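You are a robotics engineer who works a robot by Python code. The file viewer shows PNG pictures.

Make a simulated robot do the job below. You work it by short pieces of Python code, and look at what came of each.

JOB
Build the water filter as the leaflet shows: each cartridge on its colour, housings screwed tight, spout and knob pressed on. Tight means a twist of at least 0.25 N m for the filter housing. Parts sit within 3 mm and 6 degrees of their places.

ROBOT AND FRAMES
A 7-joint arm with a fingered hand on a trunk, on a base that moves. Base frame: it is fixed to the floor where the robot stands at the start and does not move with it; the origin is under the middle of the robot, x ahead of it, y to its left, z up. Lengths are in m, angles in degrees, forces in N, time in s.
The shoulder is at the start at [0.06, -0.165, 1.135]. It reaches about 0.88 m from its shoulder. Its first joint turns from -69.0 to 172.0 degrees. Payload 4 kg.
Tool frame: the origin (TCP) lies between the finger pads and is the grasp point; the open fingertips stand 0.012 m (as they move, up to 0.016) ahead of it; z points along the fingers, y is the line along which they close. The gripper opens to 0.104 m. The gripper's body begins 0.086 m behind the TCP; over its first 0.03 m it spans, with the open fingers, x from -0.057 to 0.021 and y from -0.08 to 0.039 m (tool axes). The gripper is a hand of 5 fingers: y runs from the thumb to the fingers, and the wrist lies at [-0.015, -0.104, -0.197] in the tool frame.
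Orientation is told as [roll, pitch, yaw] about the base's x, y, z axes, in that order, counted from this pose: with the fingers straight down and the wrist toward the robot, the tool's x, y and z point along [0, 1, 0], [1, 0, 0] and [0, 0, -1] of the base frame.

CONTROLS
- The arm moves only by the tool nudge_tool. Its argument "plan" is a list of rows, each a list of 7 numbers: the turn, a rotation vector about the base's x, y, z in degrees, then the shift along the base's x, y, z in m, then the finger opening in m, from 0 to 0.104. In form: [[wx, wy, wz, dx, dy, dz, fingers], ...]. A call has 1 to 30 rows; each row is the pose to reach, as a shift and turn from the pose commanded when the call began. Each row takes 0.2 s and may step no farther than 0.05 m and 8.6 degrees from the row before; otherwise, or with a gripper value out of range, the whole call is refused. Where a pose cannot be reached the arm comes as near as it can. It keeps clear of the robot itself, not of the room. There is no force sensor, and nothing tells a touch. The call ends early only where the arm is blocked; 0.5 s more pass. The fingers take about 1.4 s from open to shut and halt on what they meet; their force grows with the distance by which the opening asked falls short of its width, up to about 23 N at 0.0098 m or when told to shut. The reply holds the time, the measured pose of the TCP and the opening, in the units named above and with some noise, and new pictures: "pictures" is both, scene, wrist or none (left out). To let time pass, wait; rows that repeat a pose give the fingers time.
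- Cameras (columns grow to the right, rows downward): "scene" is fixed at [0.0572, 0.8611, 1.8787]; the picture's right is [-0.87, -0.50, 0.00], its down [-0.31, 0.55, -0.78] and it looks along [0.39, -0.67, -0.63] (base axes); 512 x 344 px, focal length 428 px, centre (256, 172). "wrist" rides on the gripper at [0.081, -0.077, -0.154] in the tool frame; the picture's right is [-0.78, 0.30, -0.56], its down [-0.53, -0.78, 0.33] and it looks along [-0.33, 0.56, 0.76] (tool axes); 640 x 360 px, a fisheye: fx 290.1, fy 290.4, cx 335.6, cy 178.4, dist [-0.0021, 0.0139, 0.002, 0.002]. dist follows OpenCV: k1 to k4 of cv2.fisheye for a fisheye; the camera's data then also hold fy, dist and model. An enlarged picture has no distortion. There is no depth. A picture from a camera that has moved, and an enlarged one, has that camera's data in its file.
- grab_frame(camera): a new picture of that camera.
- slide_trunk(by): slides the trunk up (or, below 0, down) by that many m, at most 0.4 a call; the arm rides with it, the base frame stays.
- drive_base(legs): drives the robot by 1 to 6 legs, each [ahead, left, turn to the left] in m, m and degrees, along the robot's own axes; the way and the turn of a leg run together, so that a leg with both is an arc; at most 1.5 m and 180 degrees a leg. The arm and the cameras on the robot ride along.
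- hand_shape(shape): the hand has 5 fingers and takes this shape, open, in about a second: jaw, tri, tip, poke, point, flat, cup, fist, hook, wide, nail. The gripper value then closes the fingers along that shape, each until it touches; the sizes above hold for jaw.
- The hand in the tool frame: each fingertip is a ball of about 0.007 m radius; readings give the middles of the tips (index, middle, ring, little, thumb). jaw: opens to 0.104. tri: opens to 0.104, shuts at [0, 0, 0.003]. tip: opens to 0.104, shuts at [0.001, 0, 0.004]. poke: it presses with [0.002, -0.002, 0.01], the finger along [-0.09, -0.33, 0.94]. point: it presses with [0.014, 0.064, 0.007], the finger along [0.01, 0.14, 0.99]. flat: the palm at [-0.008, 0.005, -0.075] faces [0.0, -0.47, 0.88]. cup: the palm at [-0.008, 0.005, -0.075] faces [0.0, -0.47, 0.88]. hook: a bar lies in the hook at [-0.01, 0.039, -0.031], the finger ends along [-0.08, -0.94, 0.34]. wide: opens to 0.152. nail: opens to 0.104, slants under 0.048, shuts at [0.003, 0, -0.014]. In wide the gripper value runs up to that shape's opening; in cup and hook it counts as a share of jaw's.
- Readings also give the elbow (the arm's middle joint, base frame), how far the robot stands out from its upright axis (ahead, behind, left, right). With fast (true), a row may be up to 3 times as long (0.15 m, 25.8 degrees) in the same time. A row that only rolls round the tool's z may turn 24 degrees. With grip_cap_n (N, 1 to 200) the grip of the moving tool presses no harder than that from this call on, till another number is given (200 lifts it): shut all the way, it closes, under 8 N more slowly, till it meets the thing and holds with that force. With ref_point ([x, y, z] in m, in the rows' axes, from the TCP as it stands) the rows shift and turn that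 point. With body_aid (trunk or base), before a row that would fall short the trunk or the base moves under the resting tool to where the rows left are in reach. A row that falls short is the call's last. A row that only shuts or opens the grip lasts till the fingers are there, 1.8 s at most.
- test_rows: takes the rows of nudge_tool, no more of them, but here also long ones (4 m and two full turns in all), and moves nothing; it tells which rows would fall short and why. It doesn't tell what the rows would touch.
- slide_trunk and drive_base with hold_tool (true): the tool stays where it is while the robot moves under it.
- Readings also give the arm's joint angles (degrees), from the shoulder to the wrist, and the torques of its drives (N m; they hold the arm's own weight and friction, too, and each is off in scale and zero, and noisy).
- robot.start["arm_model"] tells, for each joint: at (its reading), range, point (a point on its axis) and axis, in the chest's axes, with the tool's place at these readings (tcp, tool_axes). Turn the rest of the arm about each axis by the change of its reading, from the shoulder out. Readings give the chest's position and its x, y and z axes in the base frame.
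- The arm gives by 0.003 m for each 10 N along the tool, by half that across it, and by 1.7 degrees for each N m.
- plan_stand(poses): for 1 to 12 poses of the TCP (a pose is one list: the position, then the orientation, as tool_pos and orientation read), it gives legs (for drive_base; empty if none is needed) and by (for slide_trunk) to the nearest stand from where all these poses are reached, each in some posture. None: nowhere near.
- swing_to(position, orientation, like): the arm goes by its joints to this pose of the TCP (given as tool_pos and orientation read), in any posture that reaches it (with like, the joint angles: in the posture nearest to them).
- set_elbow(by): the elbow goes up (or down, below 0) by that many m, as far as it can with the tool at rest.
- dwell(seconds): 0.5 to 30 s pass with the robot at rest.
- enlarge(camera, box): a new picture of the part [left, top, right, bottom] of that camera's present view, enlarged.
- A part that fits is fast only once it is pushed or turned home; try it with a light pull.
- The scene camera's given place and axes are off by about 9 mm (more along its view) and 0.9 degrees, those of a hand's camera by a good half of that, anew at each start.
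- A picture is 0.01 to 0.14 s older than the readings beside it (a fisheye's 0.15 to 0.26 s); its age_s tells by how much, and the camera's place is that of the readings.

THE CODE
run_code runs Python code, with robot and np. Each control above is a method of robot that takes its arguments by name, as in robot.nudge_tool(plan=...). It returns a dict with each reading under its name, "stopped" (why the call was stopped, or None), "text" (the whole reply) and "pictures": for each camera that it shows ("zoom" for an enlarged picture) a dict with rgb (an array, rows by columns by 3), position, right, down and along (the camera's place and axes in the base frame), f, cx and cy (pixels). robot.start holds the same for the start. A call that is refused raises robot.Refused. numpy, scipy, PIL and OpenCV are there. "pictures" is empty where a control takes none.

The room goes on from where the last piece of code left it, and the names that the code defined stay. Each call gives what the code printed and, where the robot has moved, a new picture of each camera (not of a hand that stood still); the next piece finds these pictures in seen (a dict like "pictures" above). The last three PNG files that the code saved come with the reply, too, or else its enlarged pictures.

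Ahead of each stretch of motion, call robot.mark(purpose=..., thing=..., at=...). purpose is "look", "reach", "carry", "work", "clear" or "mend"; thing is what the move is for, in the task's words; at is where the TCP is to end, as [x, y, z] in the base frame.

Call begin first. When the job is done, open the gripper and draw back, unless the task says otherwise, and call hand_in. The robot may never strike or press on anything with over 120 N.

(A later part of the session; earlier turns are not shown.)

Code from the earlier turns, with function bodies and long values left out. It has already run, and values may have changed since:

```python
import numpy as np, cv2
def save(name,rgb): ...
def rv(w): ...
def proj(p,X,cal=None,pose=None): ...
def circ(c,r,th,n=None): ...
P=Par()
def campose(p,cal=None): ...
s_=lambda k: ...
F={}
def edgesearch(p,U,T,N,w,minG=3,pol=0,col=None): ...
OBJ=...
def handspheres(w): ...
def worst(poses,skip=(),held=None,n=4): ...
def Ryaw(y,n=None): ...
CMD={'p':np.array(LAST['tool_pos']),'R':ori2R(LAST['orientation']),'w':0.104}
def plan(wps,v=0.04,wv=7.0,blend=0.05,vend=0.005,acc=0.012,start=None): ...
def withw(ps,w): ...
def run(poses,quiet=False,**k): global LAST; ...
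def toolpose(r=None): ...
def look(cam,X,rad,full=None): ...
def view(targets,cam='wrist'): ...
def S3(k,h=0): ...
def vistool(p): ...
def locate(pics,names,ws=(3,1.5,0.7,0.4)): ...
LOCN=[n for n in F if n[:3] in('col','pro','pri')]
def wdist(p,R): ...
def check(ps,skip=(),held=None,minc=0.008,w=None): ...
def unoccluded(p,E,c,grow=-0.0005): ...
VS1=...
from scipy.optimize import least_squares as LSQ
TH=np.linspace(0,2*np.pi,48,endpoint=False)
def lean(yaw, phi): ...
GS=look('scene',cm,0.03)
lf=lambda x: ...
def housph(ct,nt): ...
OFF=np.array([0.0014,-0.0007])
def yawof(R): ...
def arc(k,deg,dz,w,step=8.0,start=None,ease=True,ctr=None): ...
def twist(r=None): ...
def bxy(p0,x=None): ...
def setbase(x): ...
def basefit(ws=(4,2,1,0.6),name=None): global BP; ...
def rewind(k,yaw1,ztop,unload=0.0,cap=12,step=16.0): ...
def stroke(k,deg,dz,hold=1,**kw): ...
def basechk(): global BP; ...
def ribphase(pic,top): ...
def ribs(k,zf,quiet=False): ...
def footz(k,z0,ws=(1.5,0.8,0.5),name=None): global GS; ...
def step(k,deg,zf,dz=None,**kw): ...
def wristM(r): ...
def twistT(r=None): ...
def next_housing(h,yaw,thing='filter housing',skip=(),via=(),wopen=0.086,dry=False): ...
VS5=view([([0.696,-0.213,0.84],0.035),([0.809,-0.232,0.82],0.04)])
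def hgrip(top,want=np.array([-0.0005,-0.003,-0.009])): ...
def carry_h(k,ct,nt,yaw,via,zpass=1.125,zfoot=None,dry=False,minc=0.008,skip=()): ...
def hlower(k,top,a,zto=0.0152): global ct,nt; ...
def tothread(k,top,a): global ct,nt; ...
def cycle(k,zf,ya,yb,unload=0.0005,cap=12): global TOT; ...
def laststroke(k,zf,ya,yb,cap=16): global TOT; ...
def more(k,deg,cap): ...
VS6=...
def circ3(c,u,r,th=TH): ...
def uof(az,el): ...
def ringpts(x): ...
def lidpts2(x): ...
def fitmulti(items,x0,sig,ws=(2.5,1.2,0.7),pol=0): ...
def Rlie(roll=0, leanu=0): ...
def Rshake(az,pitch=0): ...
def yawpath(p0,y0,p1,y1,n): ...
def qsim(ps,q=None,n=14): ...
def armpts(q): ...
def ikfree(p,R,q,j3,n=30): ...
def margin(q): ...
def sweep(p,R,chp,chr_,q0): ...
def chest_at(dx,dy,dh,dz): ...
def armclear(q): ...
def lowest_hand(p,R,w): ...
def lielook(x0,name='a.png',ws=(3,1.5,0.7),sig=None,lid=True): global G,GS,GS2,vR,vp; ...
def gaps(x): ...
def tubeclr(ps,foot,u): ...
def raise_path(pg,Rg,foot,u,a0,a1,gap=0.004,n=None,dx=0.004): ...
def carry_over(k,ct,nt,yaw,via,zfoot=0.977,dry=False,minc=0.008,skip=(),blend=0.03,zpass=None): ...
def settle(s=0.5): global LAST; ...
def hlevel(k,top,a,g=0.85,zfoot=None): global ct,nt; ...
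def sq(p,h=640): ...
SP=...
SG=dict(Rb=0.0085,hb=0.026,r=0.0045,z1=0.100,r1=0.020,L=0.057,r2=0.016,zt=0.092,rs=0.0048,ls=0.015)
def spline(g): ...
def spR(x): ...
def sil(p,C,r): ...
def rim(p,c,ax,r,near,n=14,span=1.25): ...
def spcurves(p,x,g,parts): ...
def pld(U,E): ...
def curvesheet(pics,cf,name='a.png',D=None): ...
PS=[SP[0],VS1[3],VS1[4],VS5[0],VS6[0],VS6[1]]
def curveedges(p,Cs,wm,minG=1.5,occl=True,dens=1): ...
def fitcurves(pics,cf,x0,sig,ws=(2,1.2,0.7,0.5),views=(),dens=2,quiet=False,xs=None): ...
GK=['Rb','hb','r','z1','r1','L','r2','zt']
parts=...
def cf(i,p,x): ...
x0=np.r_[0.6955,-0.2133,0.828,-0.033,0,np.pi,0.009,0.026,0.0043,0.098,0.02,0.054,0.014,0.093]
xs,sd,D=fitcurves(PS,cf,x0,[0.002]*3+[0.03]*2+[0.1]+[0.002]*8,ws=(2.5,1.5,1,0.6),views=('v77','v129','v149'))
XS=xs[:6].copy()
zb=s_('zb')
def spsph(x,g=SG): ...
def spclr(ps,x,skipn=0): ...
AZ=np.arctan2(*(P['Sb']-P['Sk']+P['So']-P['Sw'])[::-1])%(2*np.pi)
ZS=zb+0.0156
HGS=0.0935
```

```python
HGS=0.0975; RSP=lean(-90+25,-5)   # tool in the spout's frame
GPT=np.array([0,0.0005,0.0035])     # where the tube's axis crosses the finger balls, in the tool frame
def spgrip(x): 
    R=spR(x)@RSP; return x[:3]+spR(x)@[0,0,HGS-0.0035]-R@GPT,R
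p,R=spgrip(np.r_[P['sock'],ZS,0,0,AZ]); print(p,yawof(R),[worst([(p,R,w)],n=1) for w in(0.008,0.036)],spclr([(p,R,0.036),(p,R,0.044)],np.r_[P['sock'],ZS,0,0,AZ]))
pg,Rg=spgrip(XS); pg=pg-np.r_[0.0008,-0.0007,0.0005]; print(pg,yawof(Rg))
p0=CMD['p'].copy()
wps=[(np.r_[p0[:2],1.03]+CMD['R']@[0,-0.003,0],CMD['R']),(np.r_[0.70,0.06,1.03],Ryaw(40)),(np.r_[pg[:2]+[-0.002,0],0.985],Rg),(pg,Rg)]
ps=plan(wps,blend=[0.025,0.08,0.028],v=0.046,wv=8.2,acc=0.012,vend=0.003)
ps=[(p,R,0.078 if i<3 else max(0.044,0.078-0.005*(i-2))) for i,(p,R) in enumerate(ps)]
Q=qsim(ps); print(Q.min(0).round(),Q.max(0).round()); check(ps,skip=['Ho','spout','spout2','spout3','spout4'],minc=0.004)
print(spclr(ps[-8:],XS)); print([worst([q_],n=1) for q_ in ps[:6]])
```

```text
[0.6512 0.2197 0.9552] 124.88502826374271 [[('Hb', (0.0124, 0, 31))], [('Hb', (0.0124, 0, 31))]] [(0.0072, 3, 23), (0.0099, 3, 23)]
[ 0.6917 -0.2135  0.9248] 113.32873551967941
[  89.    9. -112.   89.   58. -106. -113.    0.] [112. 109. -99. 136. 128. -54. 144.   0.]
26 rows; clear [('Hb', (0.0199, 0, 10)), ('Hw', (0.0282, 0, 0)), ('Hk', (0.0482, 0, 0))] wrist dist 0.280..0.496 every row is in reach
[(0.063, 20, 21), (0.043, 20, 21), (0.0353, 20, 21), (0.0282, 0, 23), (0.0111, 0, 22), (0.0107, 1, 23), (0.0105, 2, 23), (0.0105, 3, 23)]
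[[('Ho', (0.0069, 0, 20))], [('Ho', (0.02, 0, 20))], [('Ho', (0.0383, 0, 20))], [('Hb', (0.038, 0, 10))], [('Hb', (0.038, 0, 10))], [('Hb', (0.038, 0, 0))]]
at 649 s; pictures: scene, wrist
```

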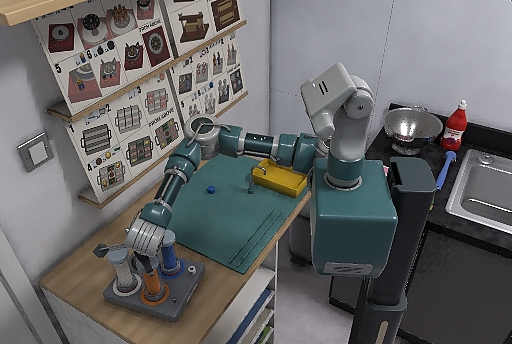

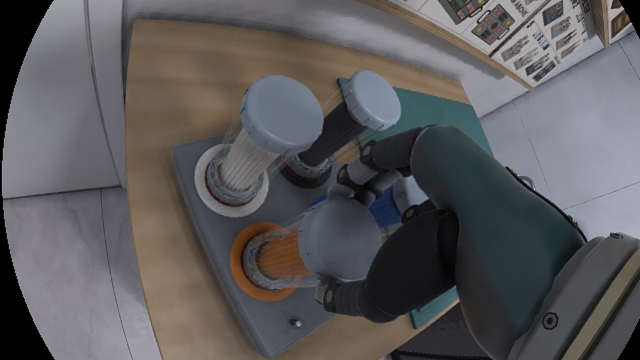

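```python
G=view([(CMD['p']+CMD['R']@[0.008,0.035,-0.025],0.05),(CMD['p']+CMD['R']@[0.0,-0.035,-0.025],0.05)]); vp,vR=vistool(G[0])
ims=[]
for p,xx in zip(G,(0.0165,0.009)):
    im=cv2.resize(p['rgb'],None,fx=1.5,fy=1.5,interpolation=cv2.INTER_CUBIC); im=np.clip(im*1.6,0,255).astype(np.uint8)
    for y in np.arange(-0.07,0.071,0.01):
        for z in np.arange(-0.07,0.011,0.01):
            u=(proj(p,vp+vR@[xx,y,z])[0]+.5)*1.5
            if 0<u[0]<960 and 0<u[1]<960:
                cv2.circle(im,tuple(u.astype(int)),2,(0,255,0),-1); cv2.putText(im,'%d,%d'%(round(y*100),round(z*100)),tuple((u+[3,-3]).astype(int)),0,0.4,(255,255,0),1,cv2.LINE_AA)
    ims.append(im[:960,:960])
save('a.png',np.hstack(ims)); print(LAST['fingertips'])
```

```text
[[0.01, 0.0258, 0.0042], [-0.0082, 0.0294, 0.004], [-0.0259, -0.005, -0.0668], [-0.0374, -0.0046, -0.0701], [-0.0048, -0.0365, 0.0034]]
at 649 s; pictures: a.png
```

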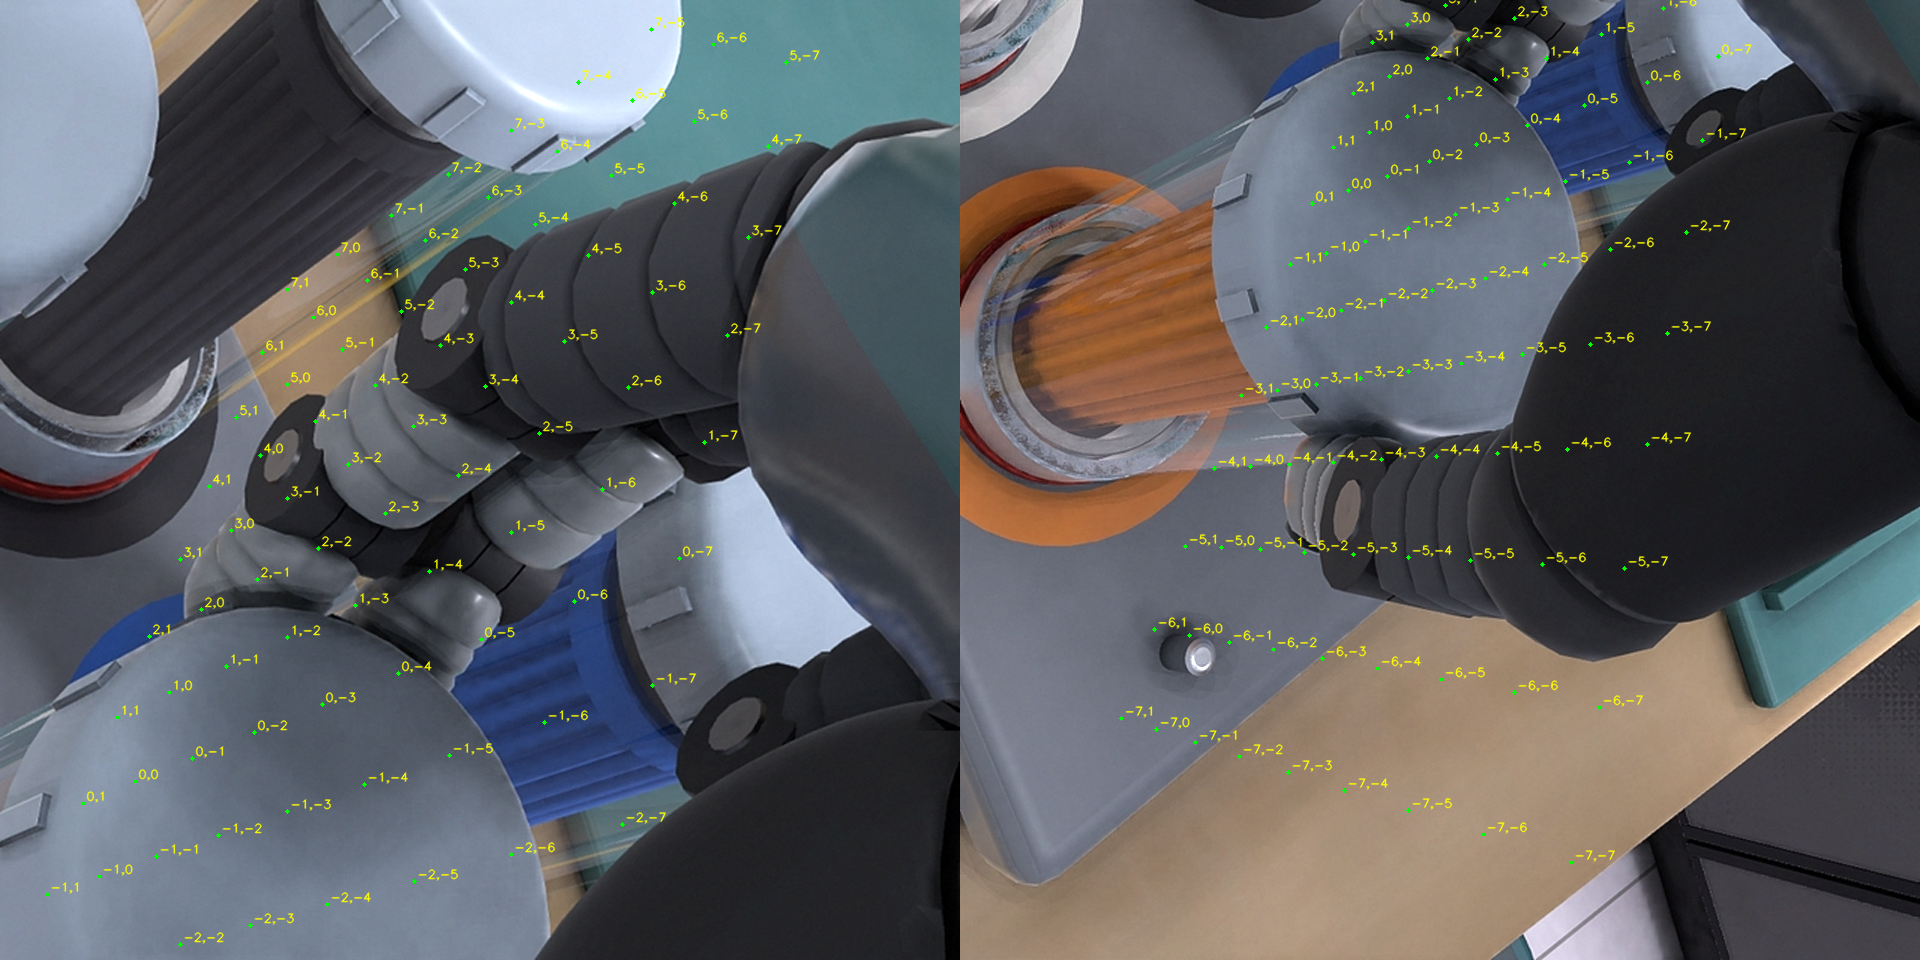

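```python
RSP=lean(-90+15,-6)
p,R=spgrip(np.r_[P['sock'],ZS,0,0,AZ]); print(p,yawof(R),[worst([(p,R,w)],n=1) for w in(0.008,0.036)])
pg,Rg=spgrip(XS); pg=pg-np.r_[0.0008,-0.0007,0.0005]; print(pg,yawof(Rg))
p0=CMD['p'].copy(); R0=CMD['R']
wps=[(np.r_[p0[:2],1.03]+R0@[0,-0.003,0],R0),(np.r_[0.72,0.06,1.03],Ryaw(40)),(np.r_[pg[:2]+[-0.001,0],0.985],Rg),(pg,Rg)]
ps=plan(wps,blend=[0.025,0.08,0.028],v=0.046,wv=8.2,acc=0.012,vend=0.003)
ps=[(p,R,0.078 if i<3 else max(0.040,0.078-0.005*(i-2))) for i,(p,R) in enumerate(ps)]
Q=qsim(ps); print(Q.min(0).round(),Q.max(0).round()); check(ps,skip=['Ho','spout','spout2','spout3','spout4'],minc=0.004)
print(spclr(ps[-6:],XS))
robot.mark(purpose='clear',thing='filter housing',at=list(map(float,p0+[0,0,0.04])))
run([(p0,R0,0.078)],quiet=True,grip_cap_n=12)
robot.mark(purpose='reach',thing='spout',at=list(map(float,pg)))
r=run(ps); settle(); print(LAST['fingertips'])
def splook(x0,sig=None,parts=(('tube','tip'),('riser','body','btop'),('tube','body','btop','tip')),ws=(2.5,1.5,0.8,0.5),name='a.png',loc=False):
    global G,GS,vp,vR,D
    R=spR(x0); tg=[(x0[:3]+R@[0.025,0,0.10],0.042),(x0[:3]+R@[0,0,0.015],0.035)]
    if loc:
        G=view([(S3('b',0.01),0.05),(S3('o',0.01),0.05),(S3('k',0.01),0.05),(np.r_[P['sock'],ZS],0.03)]+tg); locate(G[:-2],LOC2); G=G[-2:]
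    else: G=view(tg)
    vp,vR=vistool(G[0]); GS=look('scene',x0[:3]+R@[0.01,0,0.05],0.06); pics=G+[GS]
    cf=lambda i,p,x:spcurves(p,x,SG,parts[i])
    x,sd,D=fitcurves(pics,cf,x0,sig or [0.003]*3+[0.04]*2+[0.15],ws=ws,views=() if loc else (G[0]['view'],)); vp,vR=vistool(G[0]); R=spR(x)
    print('shoulder',x[:3].round(4),'tilt,az',np.degrees(x[3:]).round(2),'sd',(sd*1000).round(1))
    print('grip point in tool',(vR.T@(x[:3]+R@[0,0,HGS-0.0035]-vp)*1000).round(1),'axis',(vR.T@R[:,2]).round(3),'arm',(vR.T@R[:,0]).round(3),'true-cmd',((vp-CMD['p'])*1000).round(1))
    curvesheet(pics,lambda i,p:cf(i,p,x),name,D=D); return x
xg=splook(XS,sig=[0.001]*3+[0.01]*2+[0.03])
```

```text
[0.651  0.2197 0.9552] 114.8850282637427 [[('Hb', (0.0108, 0, 31))], [('Hb', (0.0108, 0, 31))]]
[ 0.6916 -0.2135  0.9248] 103.33280343087263
[  93.    9. -112.   89.   58. -106. -106.    0.] [112. 111. -99. 133. 127. -54. 144.   0.]
25 rows; clear [('Hb', (0.0199, 0, 10)), ('Hw', (0.0282, 0, 0)), ('Hk', (0.0482, 0, 0))] wrist dist 0.296..0.497 every row is in reach
[(0.0346, 20, 21), (0.0288, 0, 22), (0.0125, 0, 21), (0.0122, 1, 21), (0.0124, 2, 22), (0.0129, 2, 22)]
t 657.0 pos [0.691, -0.2135, 0.9233] ori [-7.7, 0.3, 103.3] w 0.0392 stopped None
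  q [126.9, 114.5, -125.7, 95.3, 112.6, -85.7, -97.2] tq [1.08, -14.84, 7.58, 2.69, 1.03, 0.17, 0.01]
  err mm [-0.6  0.  -1.5] deg [ 0.04  0.07 -0.03] elbow [0.384, -0.3529, 1.1316]
t 657.5 pos [0.693, -0.2141, 0.9241] ori [-7.7, 0.2, 103.4] w 0.0392 stopped None
  q [127.0, 114.4, -125.9, 95.1, 112.6, -85.6, -97.3] tq [1.69, -15.65, 7.55, 2.02, 1.16, 0.09, 0.01]
[[0.0078, 0.0282, 0.004], [-0.009, 0.0276, 0.0042], [-0.0249, -0.0066, -0.0558], [-0.0361, -0.0081, -0.062], [-0.0001, -0.0276, 0.0032]]
res px [(161, 0.22), (84, 0.34), (162, 0.09)]
shoulder [ 0.696  -0.2142  0.828 ] tilt,az [ -1.93   0.29 178.46] sd [0.1 0.1 0.2 1.6 2.6 4.2]
grip point in tool [-0.6  0.4  2.9] axis [-0.101  0.007 -0.995] arm [ 0.962  0.256 -0.095] true-cmd [ 0.3 -0.8 -0. ]
at 658 s; pictures: scene, wrist, a.png
```

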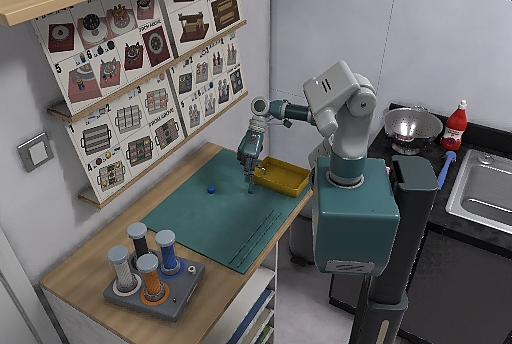

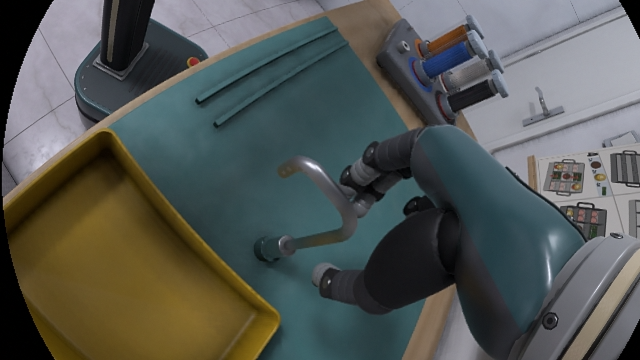

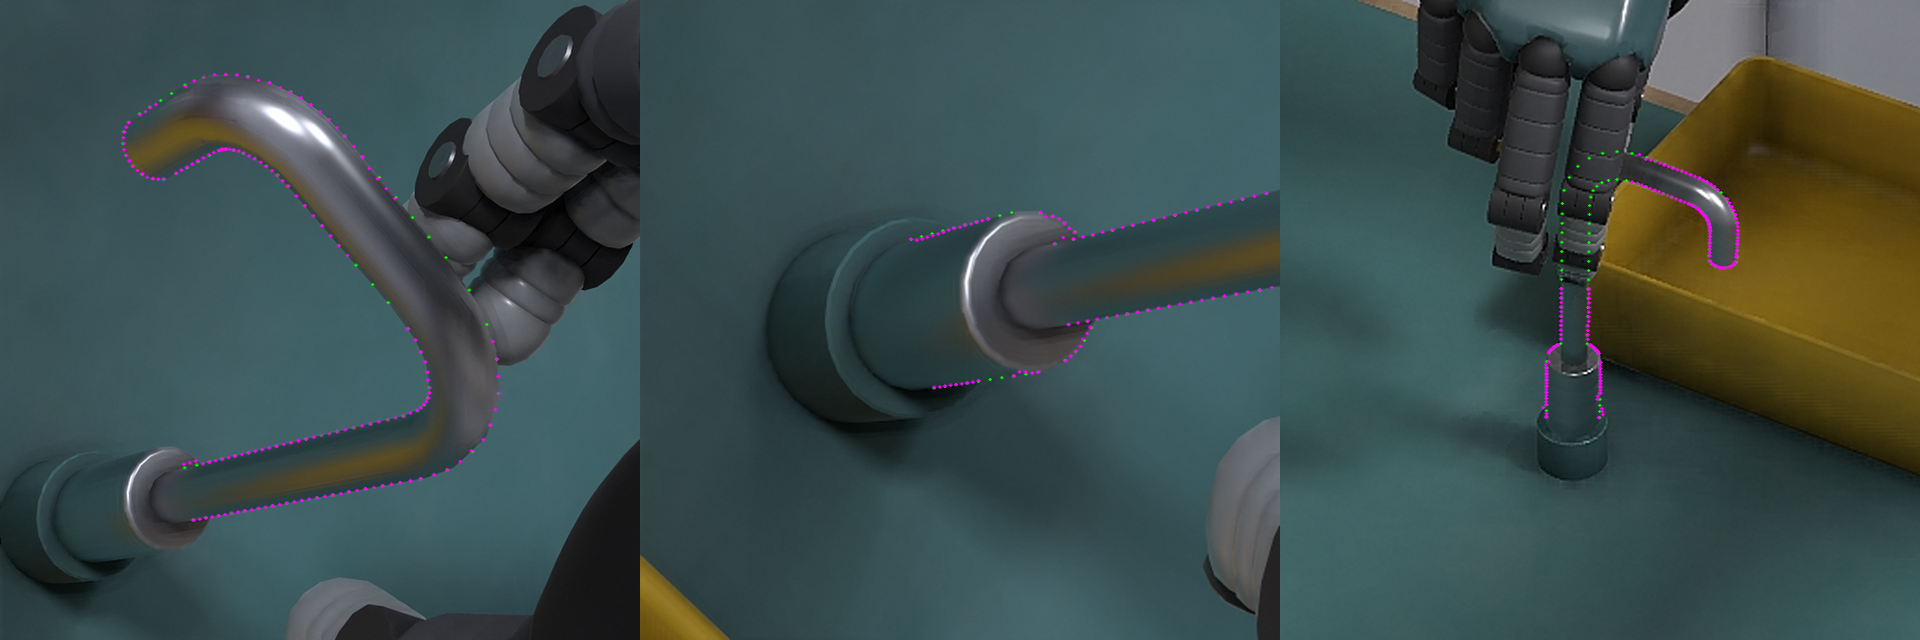

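```python
p0=CMD['p'].copy(); R0=CMD['R']
run([(p0,R0,0.017)],quiet=True,grip_cap_n=12)
r=run([(p0,R0,0.0)],grip_cap_n=7); print(r['fingertips']); settle(); print(LAST['fingertips'])
xg=splook(xg)
```

```text
t 660.7 pos [0.6932, -0.2141, 0.9241] ori [-7.7, 0.2, 103.3] w 0.0004 stopped None
  q [127.0, 114.4, -125.9, 95.1, 112.6, -85.6, -97.3] tq [1.54, -14.98, 7.65, 2.45, 1.13, 0.13, -0.03]
  err mm [ 1.6 -0.6 -0.7] deg [ 0.14  0.09 -0.03] elbow [0.384, -0.3529, 1.1316]
[[0.0097, 0.0062, 0.0036], [-0.0086, 0.0063, 0.0042], [-0.0252, -0.0067, -0.0594], [-0.0355, -0.0076, -0.0656], [0.0006, -0.0081, 0.003]]
t 661.2 pos [0.6932, -0.2141, 0.9242] ori [-7.7, 0.2, 103.4] w 0.0002 stopped None
  q [127.0, 114.4, -125.9, 95.1, 112.6, -85.6, -97.3] tq [1.68, -15.17, 7.42, 2.45, 1.14, 0.13, -0.02]
[[0.0084, 0.0049, 0.0044], [-0.0086, 0.0063, 0.0042], [-0.0251, -0.0063, -0.0643], [-0.0363, -0.007, -0.0685], [0.0006, -0.0081, 0.003]]
res px [(122, 0.26), (82, 0.31), (183, 0.16)]
shoulder [ 0.6962 -0.2142  0.8281] tilt,az [ -1.8    0.81 182.76] sd [0.6 1.  0.8 1.9 2.9 3.7]
grip point in tool [-0.8  1.5  3.3] axis [-0.104  0.015 -0.994] arm [ 0.978  0.183 -0.099] true-cmd [ 0.7 -1.1  0.5]
at 661 s; pictures: scene, wrist, a.png
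```

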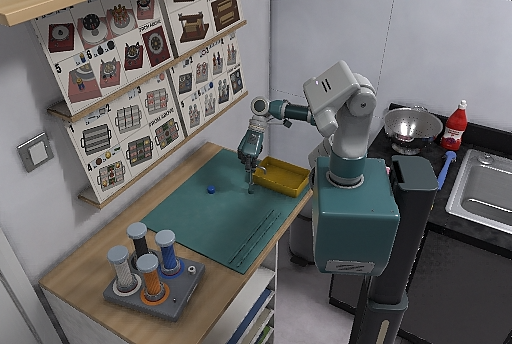

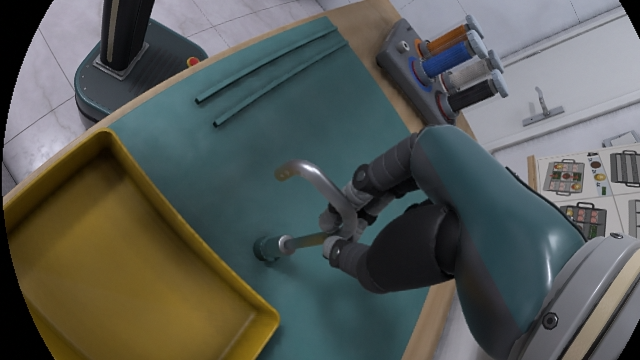

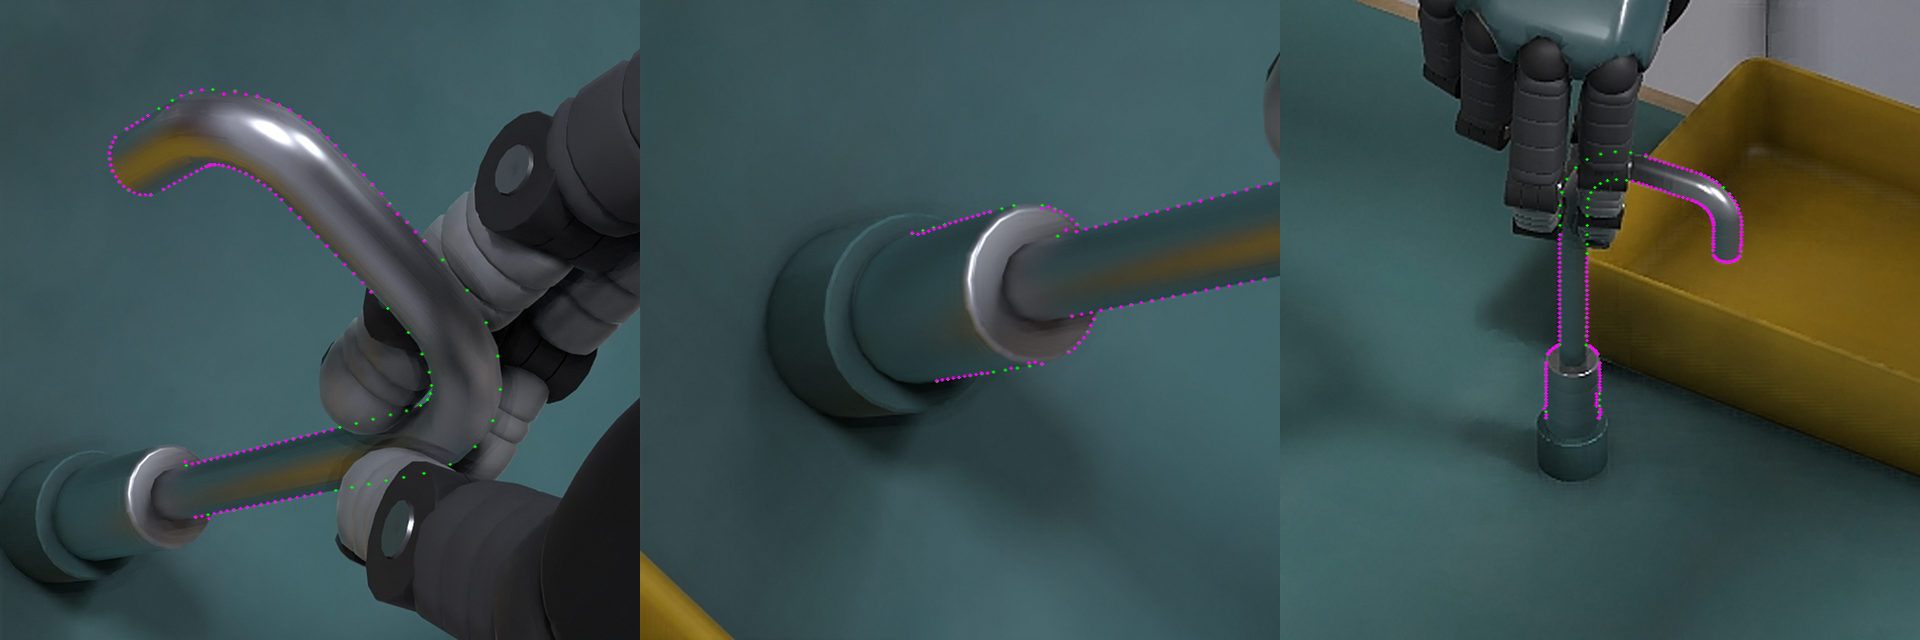

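```python
p0=CMD['p'].copy(); R0=CMD['R']
robot.mark(purpose='carry',thing='spout',at=[float(P['sock'][0]),float(P['sock'][1]),0.955])
r=run([(p0+[0,0,d],R0,0.0) for d in(0.002,0.0055,0.009)],grip_cap_n=9); settle(); print(LAST['fingertips'])
xg=splook(xg+[0,0,0.009,0,0,0])
```

```text
t 662.1 pos [0.6926, -0.2138, 0.9337] ori [-7.7, 0.2, 103.4] w 0.0003 stopped None
  q [126.7, 114.3, -124.3, 95.7, 112.8, -86.6, -96.3] tq [1.13, -15.66, 7.3, 2.63, 1.21, 0.13, -0.01]
  err mm [ 1.  -0.3 -0.1] deg [0.14 0.09 0.07] elbow [0.3824, -0.3541, 1.1316]
t 662.6 pos [0.6925, -0.2138, 0.9335] ori [-7.7, 0.2, 103.4] w 0.0003 stopped None
  q [126.7, 114.3, -124.3, 95.7, 112.8, -86.5, -96.2] tq [1.57, -15.65, 7.45, 2.3, 1.16, 0.17, -0.04]
[[0.0084, 0.0049, 0.0044], [-0.0084, 0.0047, 0.0024], [-0.0255, -0.0039, -0.0661], [-0.0366, -0.0052, -0.0703], [0.0, -0.0081, 0.0017]]
res px [(121, 0.36), (85, 0.35), (176, 0.1)]
shoulder [ 0.6963 -0.2141  0.8373] tilt,az [ -1.81   1.53 184.87] sd [0.5 0.8 0.6 1.9 3.1 3.9]
grip point in tool [-1.1  2.1  3.1] axis [-0.108  0.027 -0.994] arm [ 0.984  0.145 -0.103] true-cmd [ 0.8 -0.4  0.5]
at 663 s; pictures: scene, wrist, a.png
```

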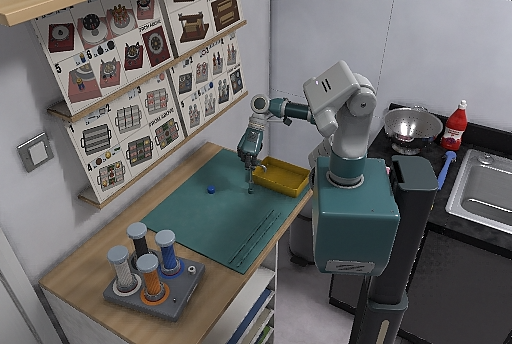

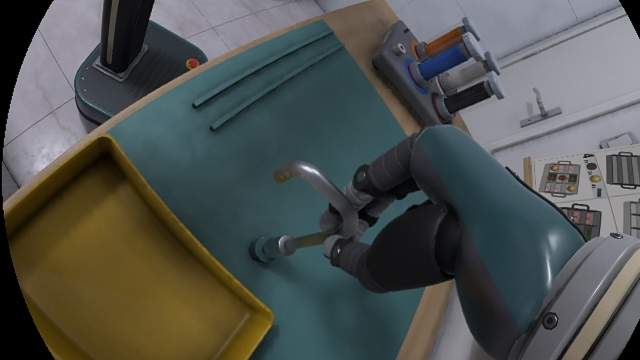

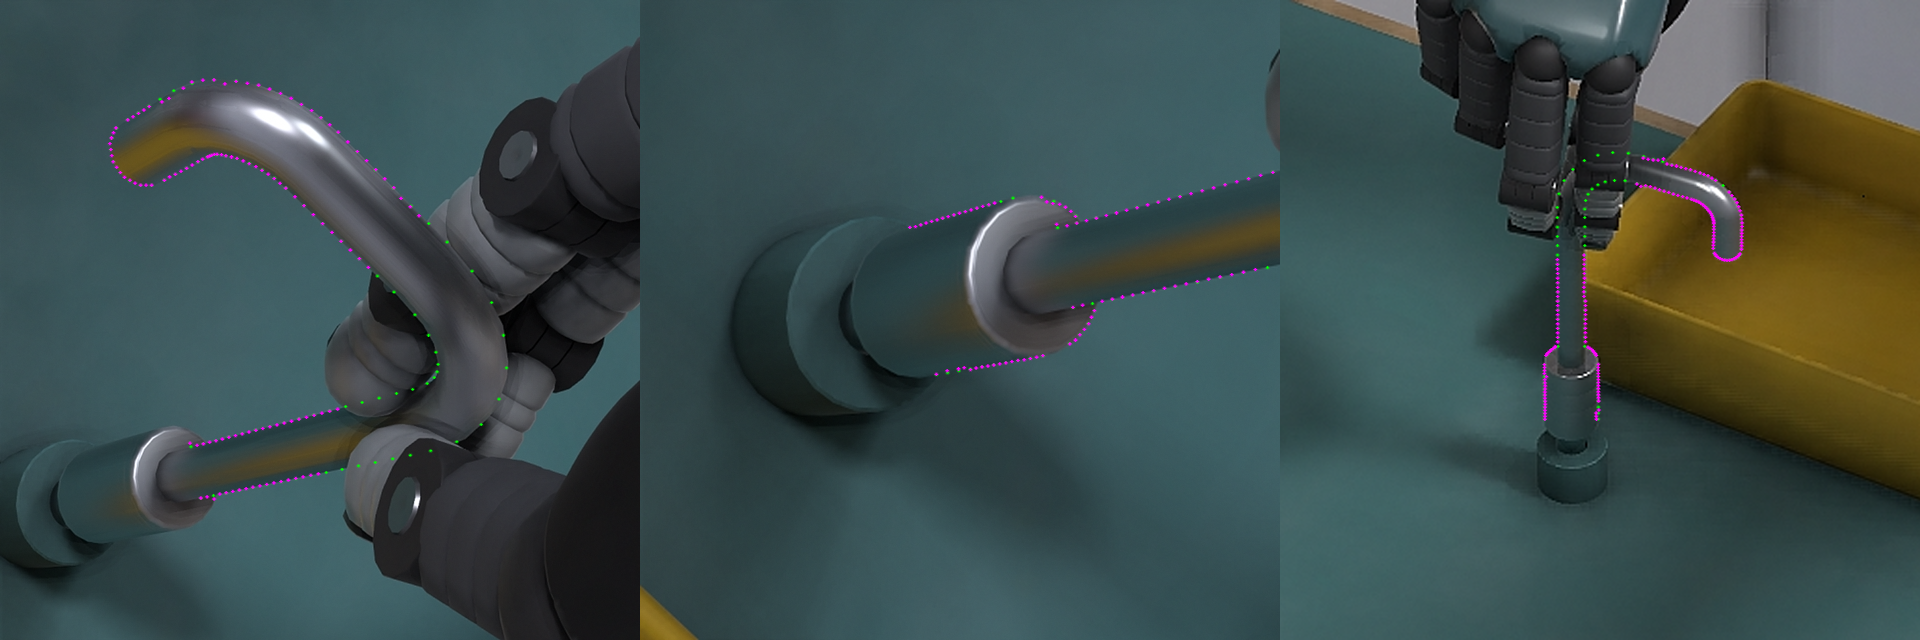

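```python
settle(1.5); print(LAST['fingertips'])
xg=splook(xg)
Z=view([(CMD['p']+CMD['R']@[0,0,0.003],0.02)])[0]; Z2=look('scene',CMD['p'],0.02)
save('b.png',np.hstack([np.clip(Z['rgb']*1.6,0,255).astype(np.uint8),np.clip(cv2.resize(Z2['rgb'][107:237,191:321],(640,640),interpolation=cv2.INTER_CUBIC)*1.6,0,255).astype(np.uint8)]))
```

```text
t 664.1 pos [0.6926, -0.2137, 0.9335] ori [-7.7, 0.2, 103.4] w 0.0003 stopped None
  q [126.7, 114.3, -124.3, 95.7, 112.8, -86.5, -96.3] tq [1.48, -14.74, 7.51, 2.34, 1.15, 0.14, -0.02]
[[0.0084, 0.0049, 0.0044], [-0.0084, 0.0047, 0.0024], [-0.0255, -0.0039, -0.0661], [-0.0366, -0.0052, -0.0703], [-0.0008, -0.0079, 0.0029]]
res px [(120, 0.34), (84, 0.4), (180, 0.11)]
shoulder [ 0.6963 -0.2142  0.8373] tilt,az [ -1.65   1.53 187.9 ] sd [0.2 0.3 0.4 1.6 2.4 3.9]
grip point in tool [-1.2  1.9  3.1] axis [-0.111  0.027 -0.994] arm [ 0.99   0.093 -0.108] true-cmd [ 0.9 -0.4  0.4]
at 664 s; pictures: scene, wrist, a.png, b.png
```

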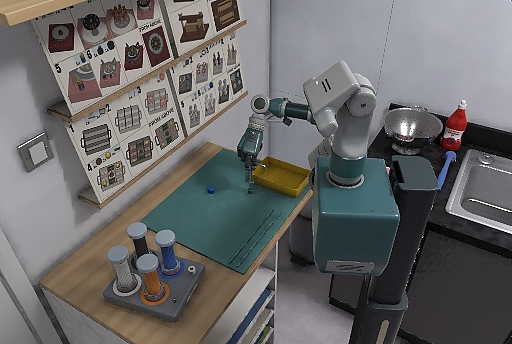

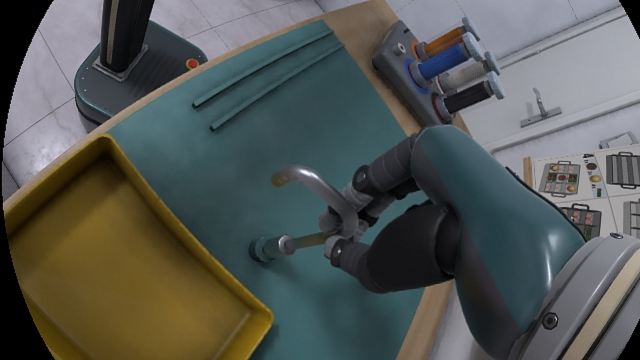

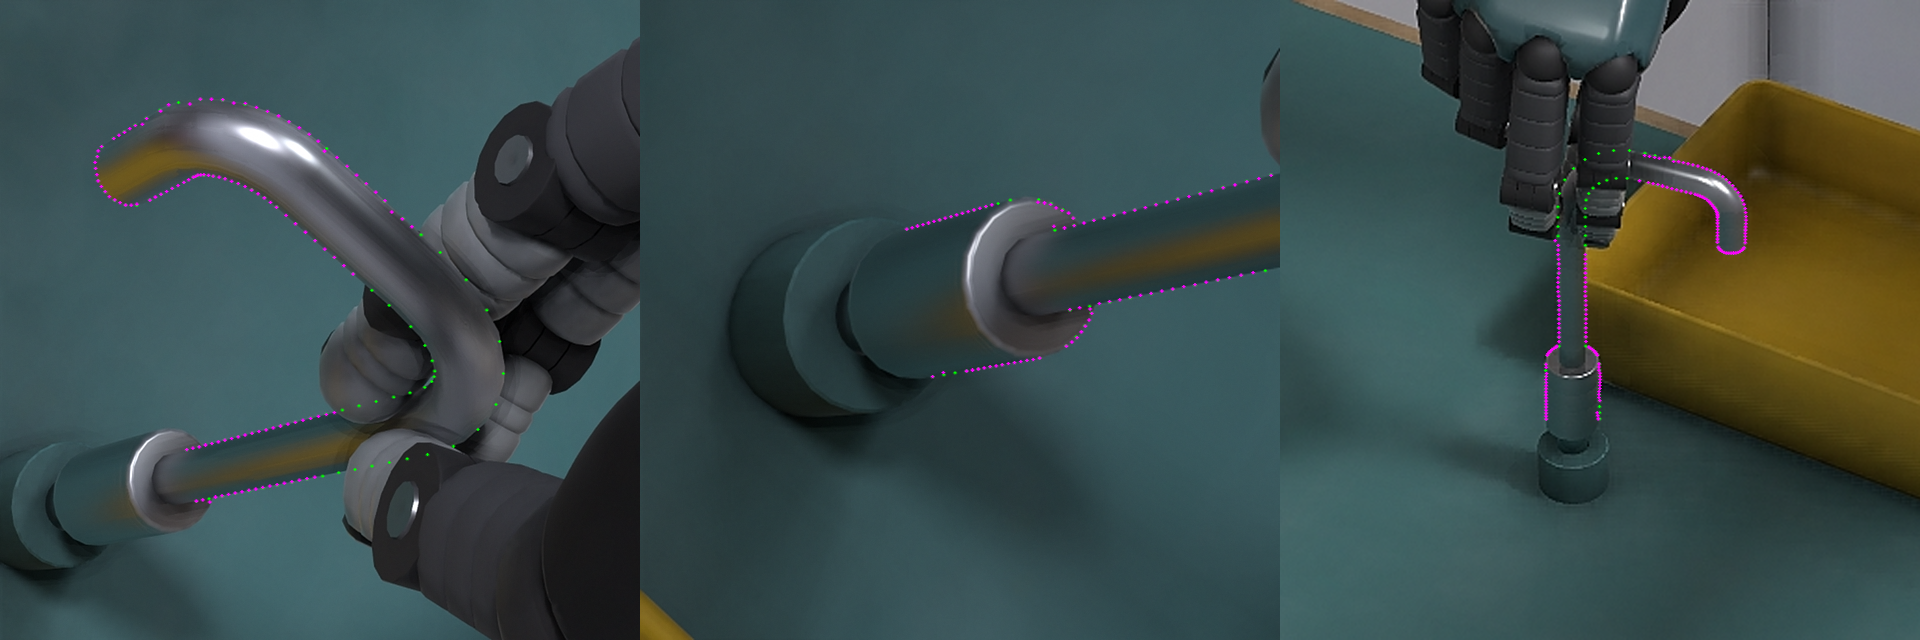

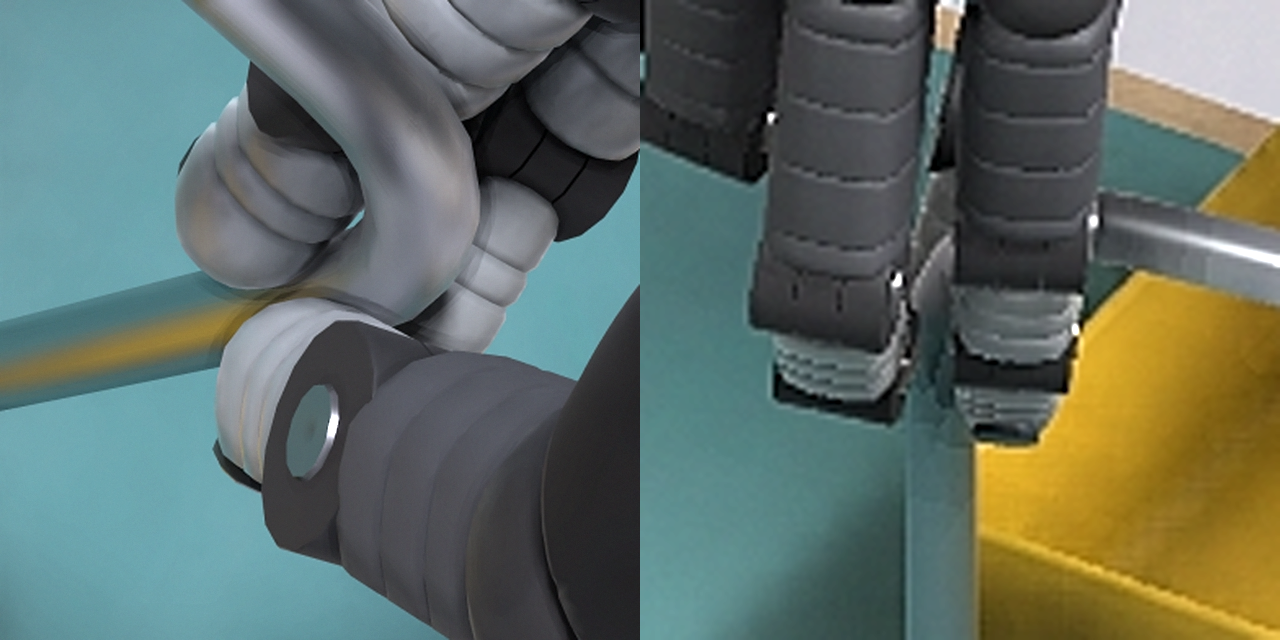

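```python
for k_ in('spout','spout2','spout3','spout4'): OBJ.pop(k_,None)
def sptarget(xg,xt,dp=None):
    "command pose that brings the held spout from xg to xt"
    dR=spR(xt)@spR(xg).T; return CMD['p']+(xt[:3]-dR@(xg[:3]-vp))-vp,dR@CMD['R']
xt=np.r_[P['sock'],ZS+0.015+0.009,0,0,AZ-np.radians(6)]
pa,Ra=sptarget(xg,xt); pa[:2]+=(vp-CMD['p'])[:2]-OFF; p0=CMD['p'].copy(); R0=CMD['R']; print(pa,yawof(Ra))
wps=[(p0+[0,0,0.04],R0),(np.r_[0.69,-0.08,0.995],Ra),(pa+[0,-0.01,0.018],Ra),(pa,Ra)]
ps=withw(plan(wps,blend=[0.018,0.05,0.02],v=0.038,wv=6,acc=0.007,vend=0.003),0.0)
held=spsph(xg); held[:,:3]=(held[:,:3]-vp)@vR
Q=qsim(ps); print(Q.min(0).round(),Q.max(0).round()); check(ps,held=held,w=0.008,minc=0.004)
print([p.round(3) for p,_,_ in ps[:5]+ps[-6:]]); print(LOCN)
```

```text
[0.6485 0.2188 0.9782] 99.30419749373675
[  83.   61. -121.   95.   87.  -87.  -98.    0.] [122. 113. -90. 126. 120. -47. -16.   0.]
20 rows; clear [('sock', (0.0095, 19, 113)), ('Hb', (0.024, 19, 10)), ('tray', (0.0354, 0, 109))] wrist dist 0.338..0.475 every row is in reach
[array([ 0.692, -0.214,  0.94 ]), array([ 0.692, -0.214,  0.953]), array([ 0.692, -0.208,  0.972]), array([ 0.691, -0.183,  0.979]), array([ 0.691, -0.15 ,  0.984]), array([0.654, 0.174, 0.996]), array([0.651, 0.192, 0.996]), array([0.649, 0.206, 0.993]), array([0.649, 0.214, 0.987]), array([0.649, 0.217, 0.981]), array([0.649, 0.219, 0.978])]
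['colok', 'colik', 'prok', 'colob', 'colib', 'prob', 'colow', 'coliw', 'prow', 'coloo', 'colio', 'proo', 'prik', 'prib', 'priw', 'prio']
at 664 s; pictures: scene, wrist
```

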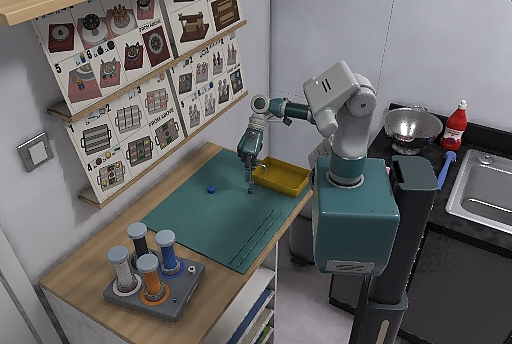

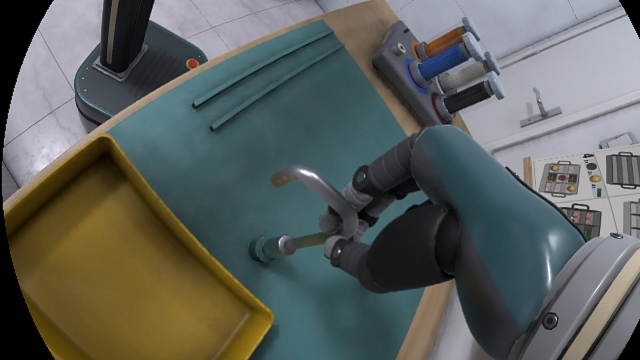

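```python
XT=vR.T@(xg[:3]-vp); RT=vR.T@spR(xg)
def sppred(daz=0):
    p,R=toolpose(); Rs=R@RT; n=Rs[:,2]; a0=rv([n[1],-n[0],0])@Rs[:,0]
    return np.r_[p+R@XT,n[0],n[1],np.arctan2(a0[1],a0[0])%(2*np.pi)+np.radians(daz)]
r=run(ps,grip_cap_n=8); settle(); print(LAST['fingertips'])
x0=sppred(5); R=spR(x0)
G=view([(x0[:3]+R@[0.025,0,0.10],0.042),(x0[:3]+R@[0,0,0.0],0.035)]); GS=look('scene',x0[:3]+R@[0.01,0,0.045],0.06)
curvesheet(G+[GS],lambda i,p:spcurves(p,x0,SG,('tube','body','btop','bbot','tip','stem','send')))
```

```text
t 668.5 pos [0.6488, 0.2186, 0.9781] ori [-6.5, -1.7, 99.4] w 0.001 stopped None
  q [112.3, 55.8, -124.1, 123.1, 95.9, -31.5, -15.9] tq [9.32, -3.64, 7.49, -1.07, 0.24, 0.59, -0.05]
  err mm [ 0.3 -0.2 -0.1] deg [0.19 0.03 0.1 ] elbow [0.6254, -0.1919, 1.2807]
t 669.0 pos [0.649, 0.2184, 0.9782] ori [-6.5, -1.7, 99.4] w 0.001 stopped None
  q [112.3, 55.8, -124.1, 123.0, 96.0, -31.6, -16.0] tq [9.78, -3.8, 7.25, -0.66, 0.17, 0.66, -0.05]
[[0.0084, 0.0049, 0.0044], [-0.0089, 0.0045, 0.0042], [-0.0255, -0.0039, -0.0661], [-0.0366, -0.0052, -0.0703], [-0.0008, -0.0079, 0.0029]]
at 669 s; pictures: scene, wrist, a.png
```

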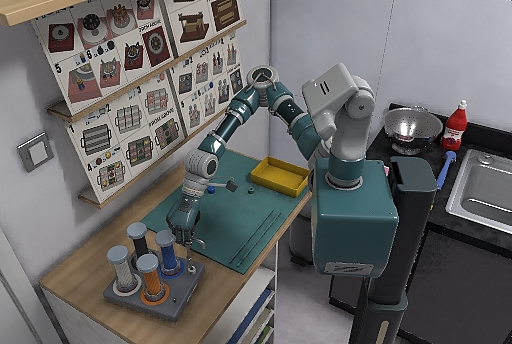

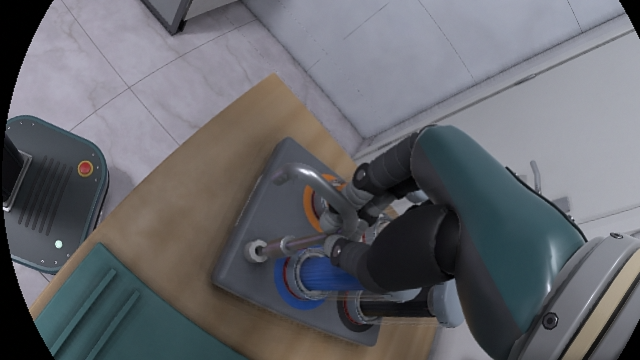

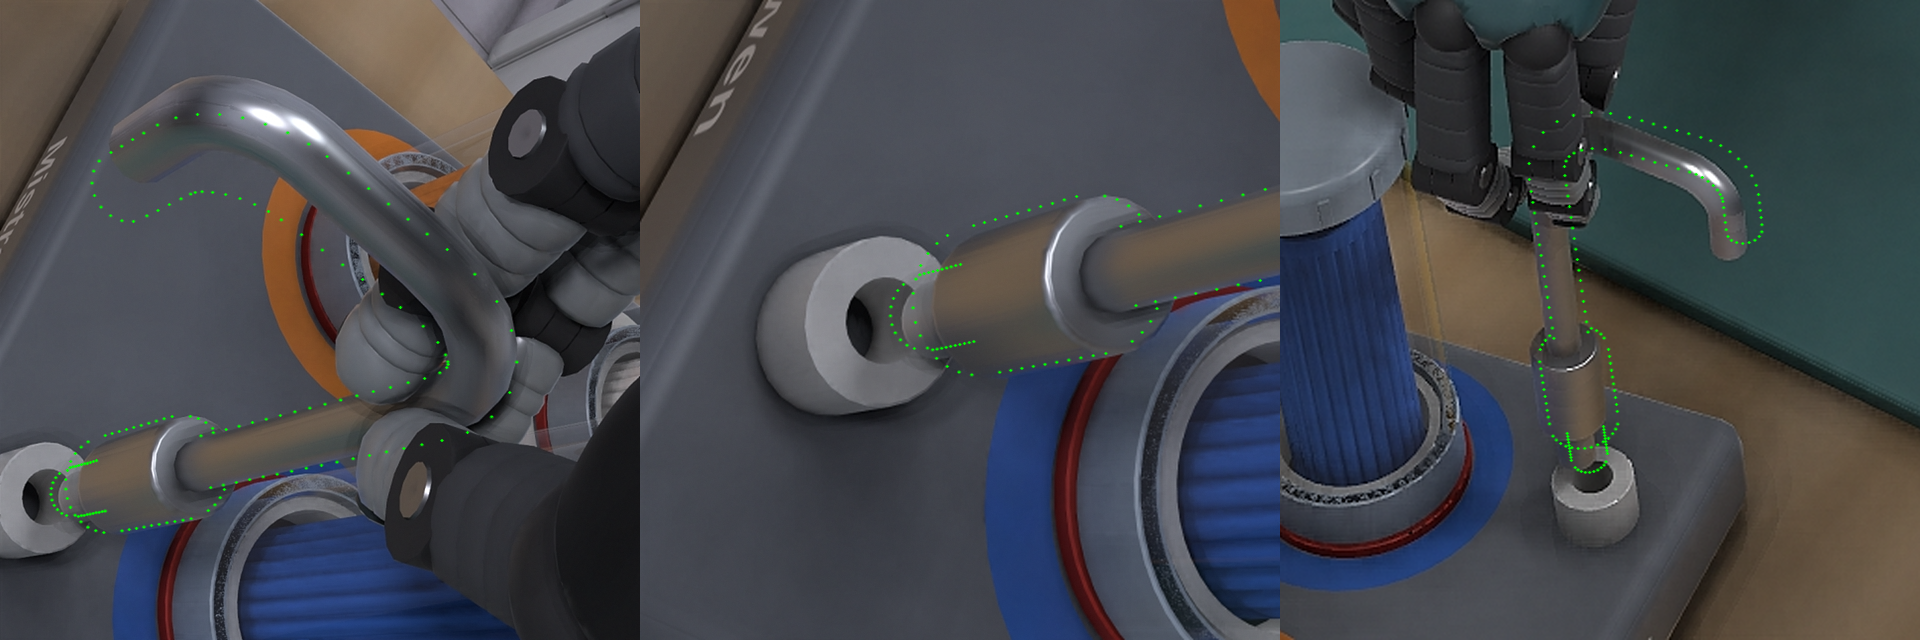

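```python
LOC2=['prob','proo','prok','socko','socki']
print({k:F[k][1] for k in LOC2}, [F[k][0]() for k in ('socko','socki')])
PP=(('tube','tip'),('riser','body','btop','bbot'),('tube','body','btop','bbot','tip'))
x0=sppred(-2); x0[0]+=0.001
xg=splook(x0,parts=PP,loc=True,ws=(3,2,1,0.5))
print('offset mm',((xg[:2]-P['sock'])*1000).round(2),'shoulder above socket',((xg[2]-ZS)*1000).round(2))
Z=look('wrist',xg[:3]+[0,0,-0.012],0.012); Z['view']=G[0]['view']; Z2=look('scene',xg[:3]+[0,0,-0.012],0.01)
def big(p,X,s,box=None):
    im=p['rgb']; o=np.zeros(2)
    if box: im=im[box[1]:box[3],box[0]:box[2]]; o=np.array(box[:2])
    im=cv2.resize(im,None,fx=s,fy=s,interpolation=cv2.INTER_CUBIC)
    for u in (proj(p,X)+.5-o)*s-.5: cv2.circle(im,tuple(np.round(u*8).astype(int)),8,(0,255,0),-1,cv2.LINE_AA,3)
    return im
X=lambda p:np.vstack(spcurves(p,xg,SG,('body','bbot','stem','send'))+[circ(*F[k][0]()[:2],TH) for k in('socko','socki')])
save('b.png',np.hstack([big(Z,X(Z),1.5),big(Z2,X(Z2),8,(196,112,316,232))]))
```

```text
{'prob': {'side': 'near', 'half': 110}, 'proo': {'side': 'near', 'half': 110}, 'prok': {'side': 'near', 'half': 110}, 'socko': {'pol': -1}, 'socki': {'pol': 1}} [(array([0.6511, 0.2203, 0.8576]), np.float64(0.010892377772663752), None), (array([0.6511, 0.2203, 0.8576]), np.float64(0.005509737465788746), None)]
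{'v217': (6, 0.046)}
v217 [ 0.0014  0.0003 -0.0003 -0.001  -0.0004 -0.0005] [0.0003 0.0003 0.0005 0.0014 0.0013 0.0006]
res px [(110, 0.54), (104, 1.44), (193, 0.31)]
shoulder [0.6538 0.2216 0.8821] tilt,az [ -1.55  -0.66 182.74] sd [0.1 0.1 0.1 0.7 1.5 3. ]
grip point in tool [-1.   1.6  1.7] axis [-0.084  0.023 -0.996] arm [ 0.99   0.115 -0.081] true-cmd [ 1.9 -0.1 -0.6]
offset mm [2.65 1.37] shoulder above socket 24.47
at 669 s; pictures: a.png, b.png
```

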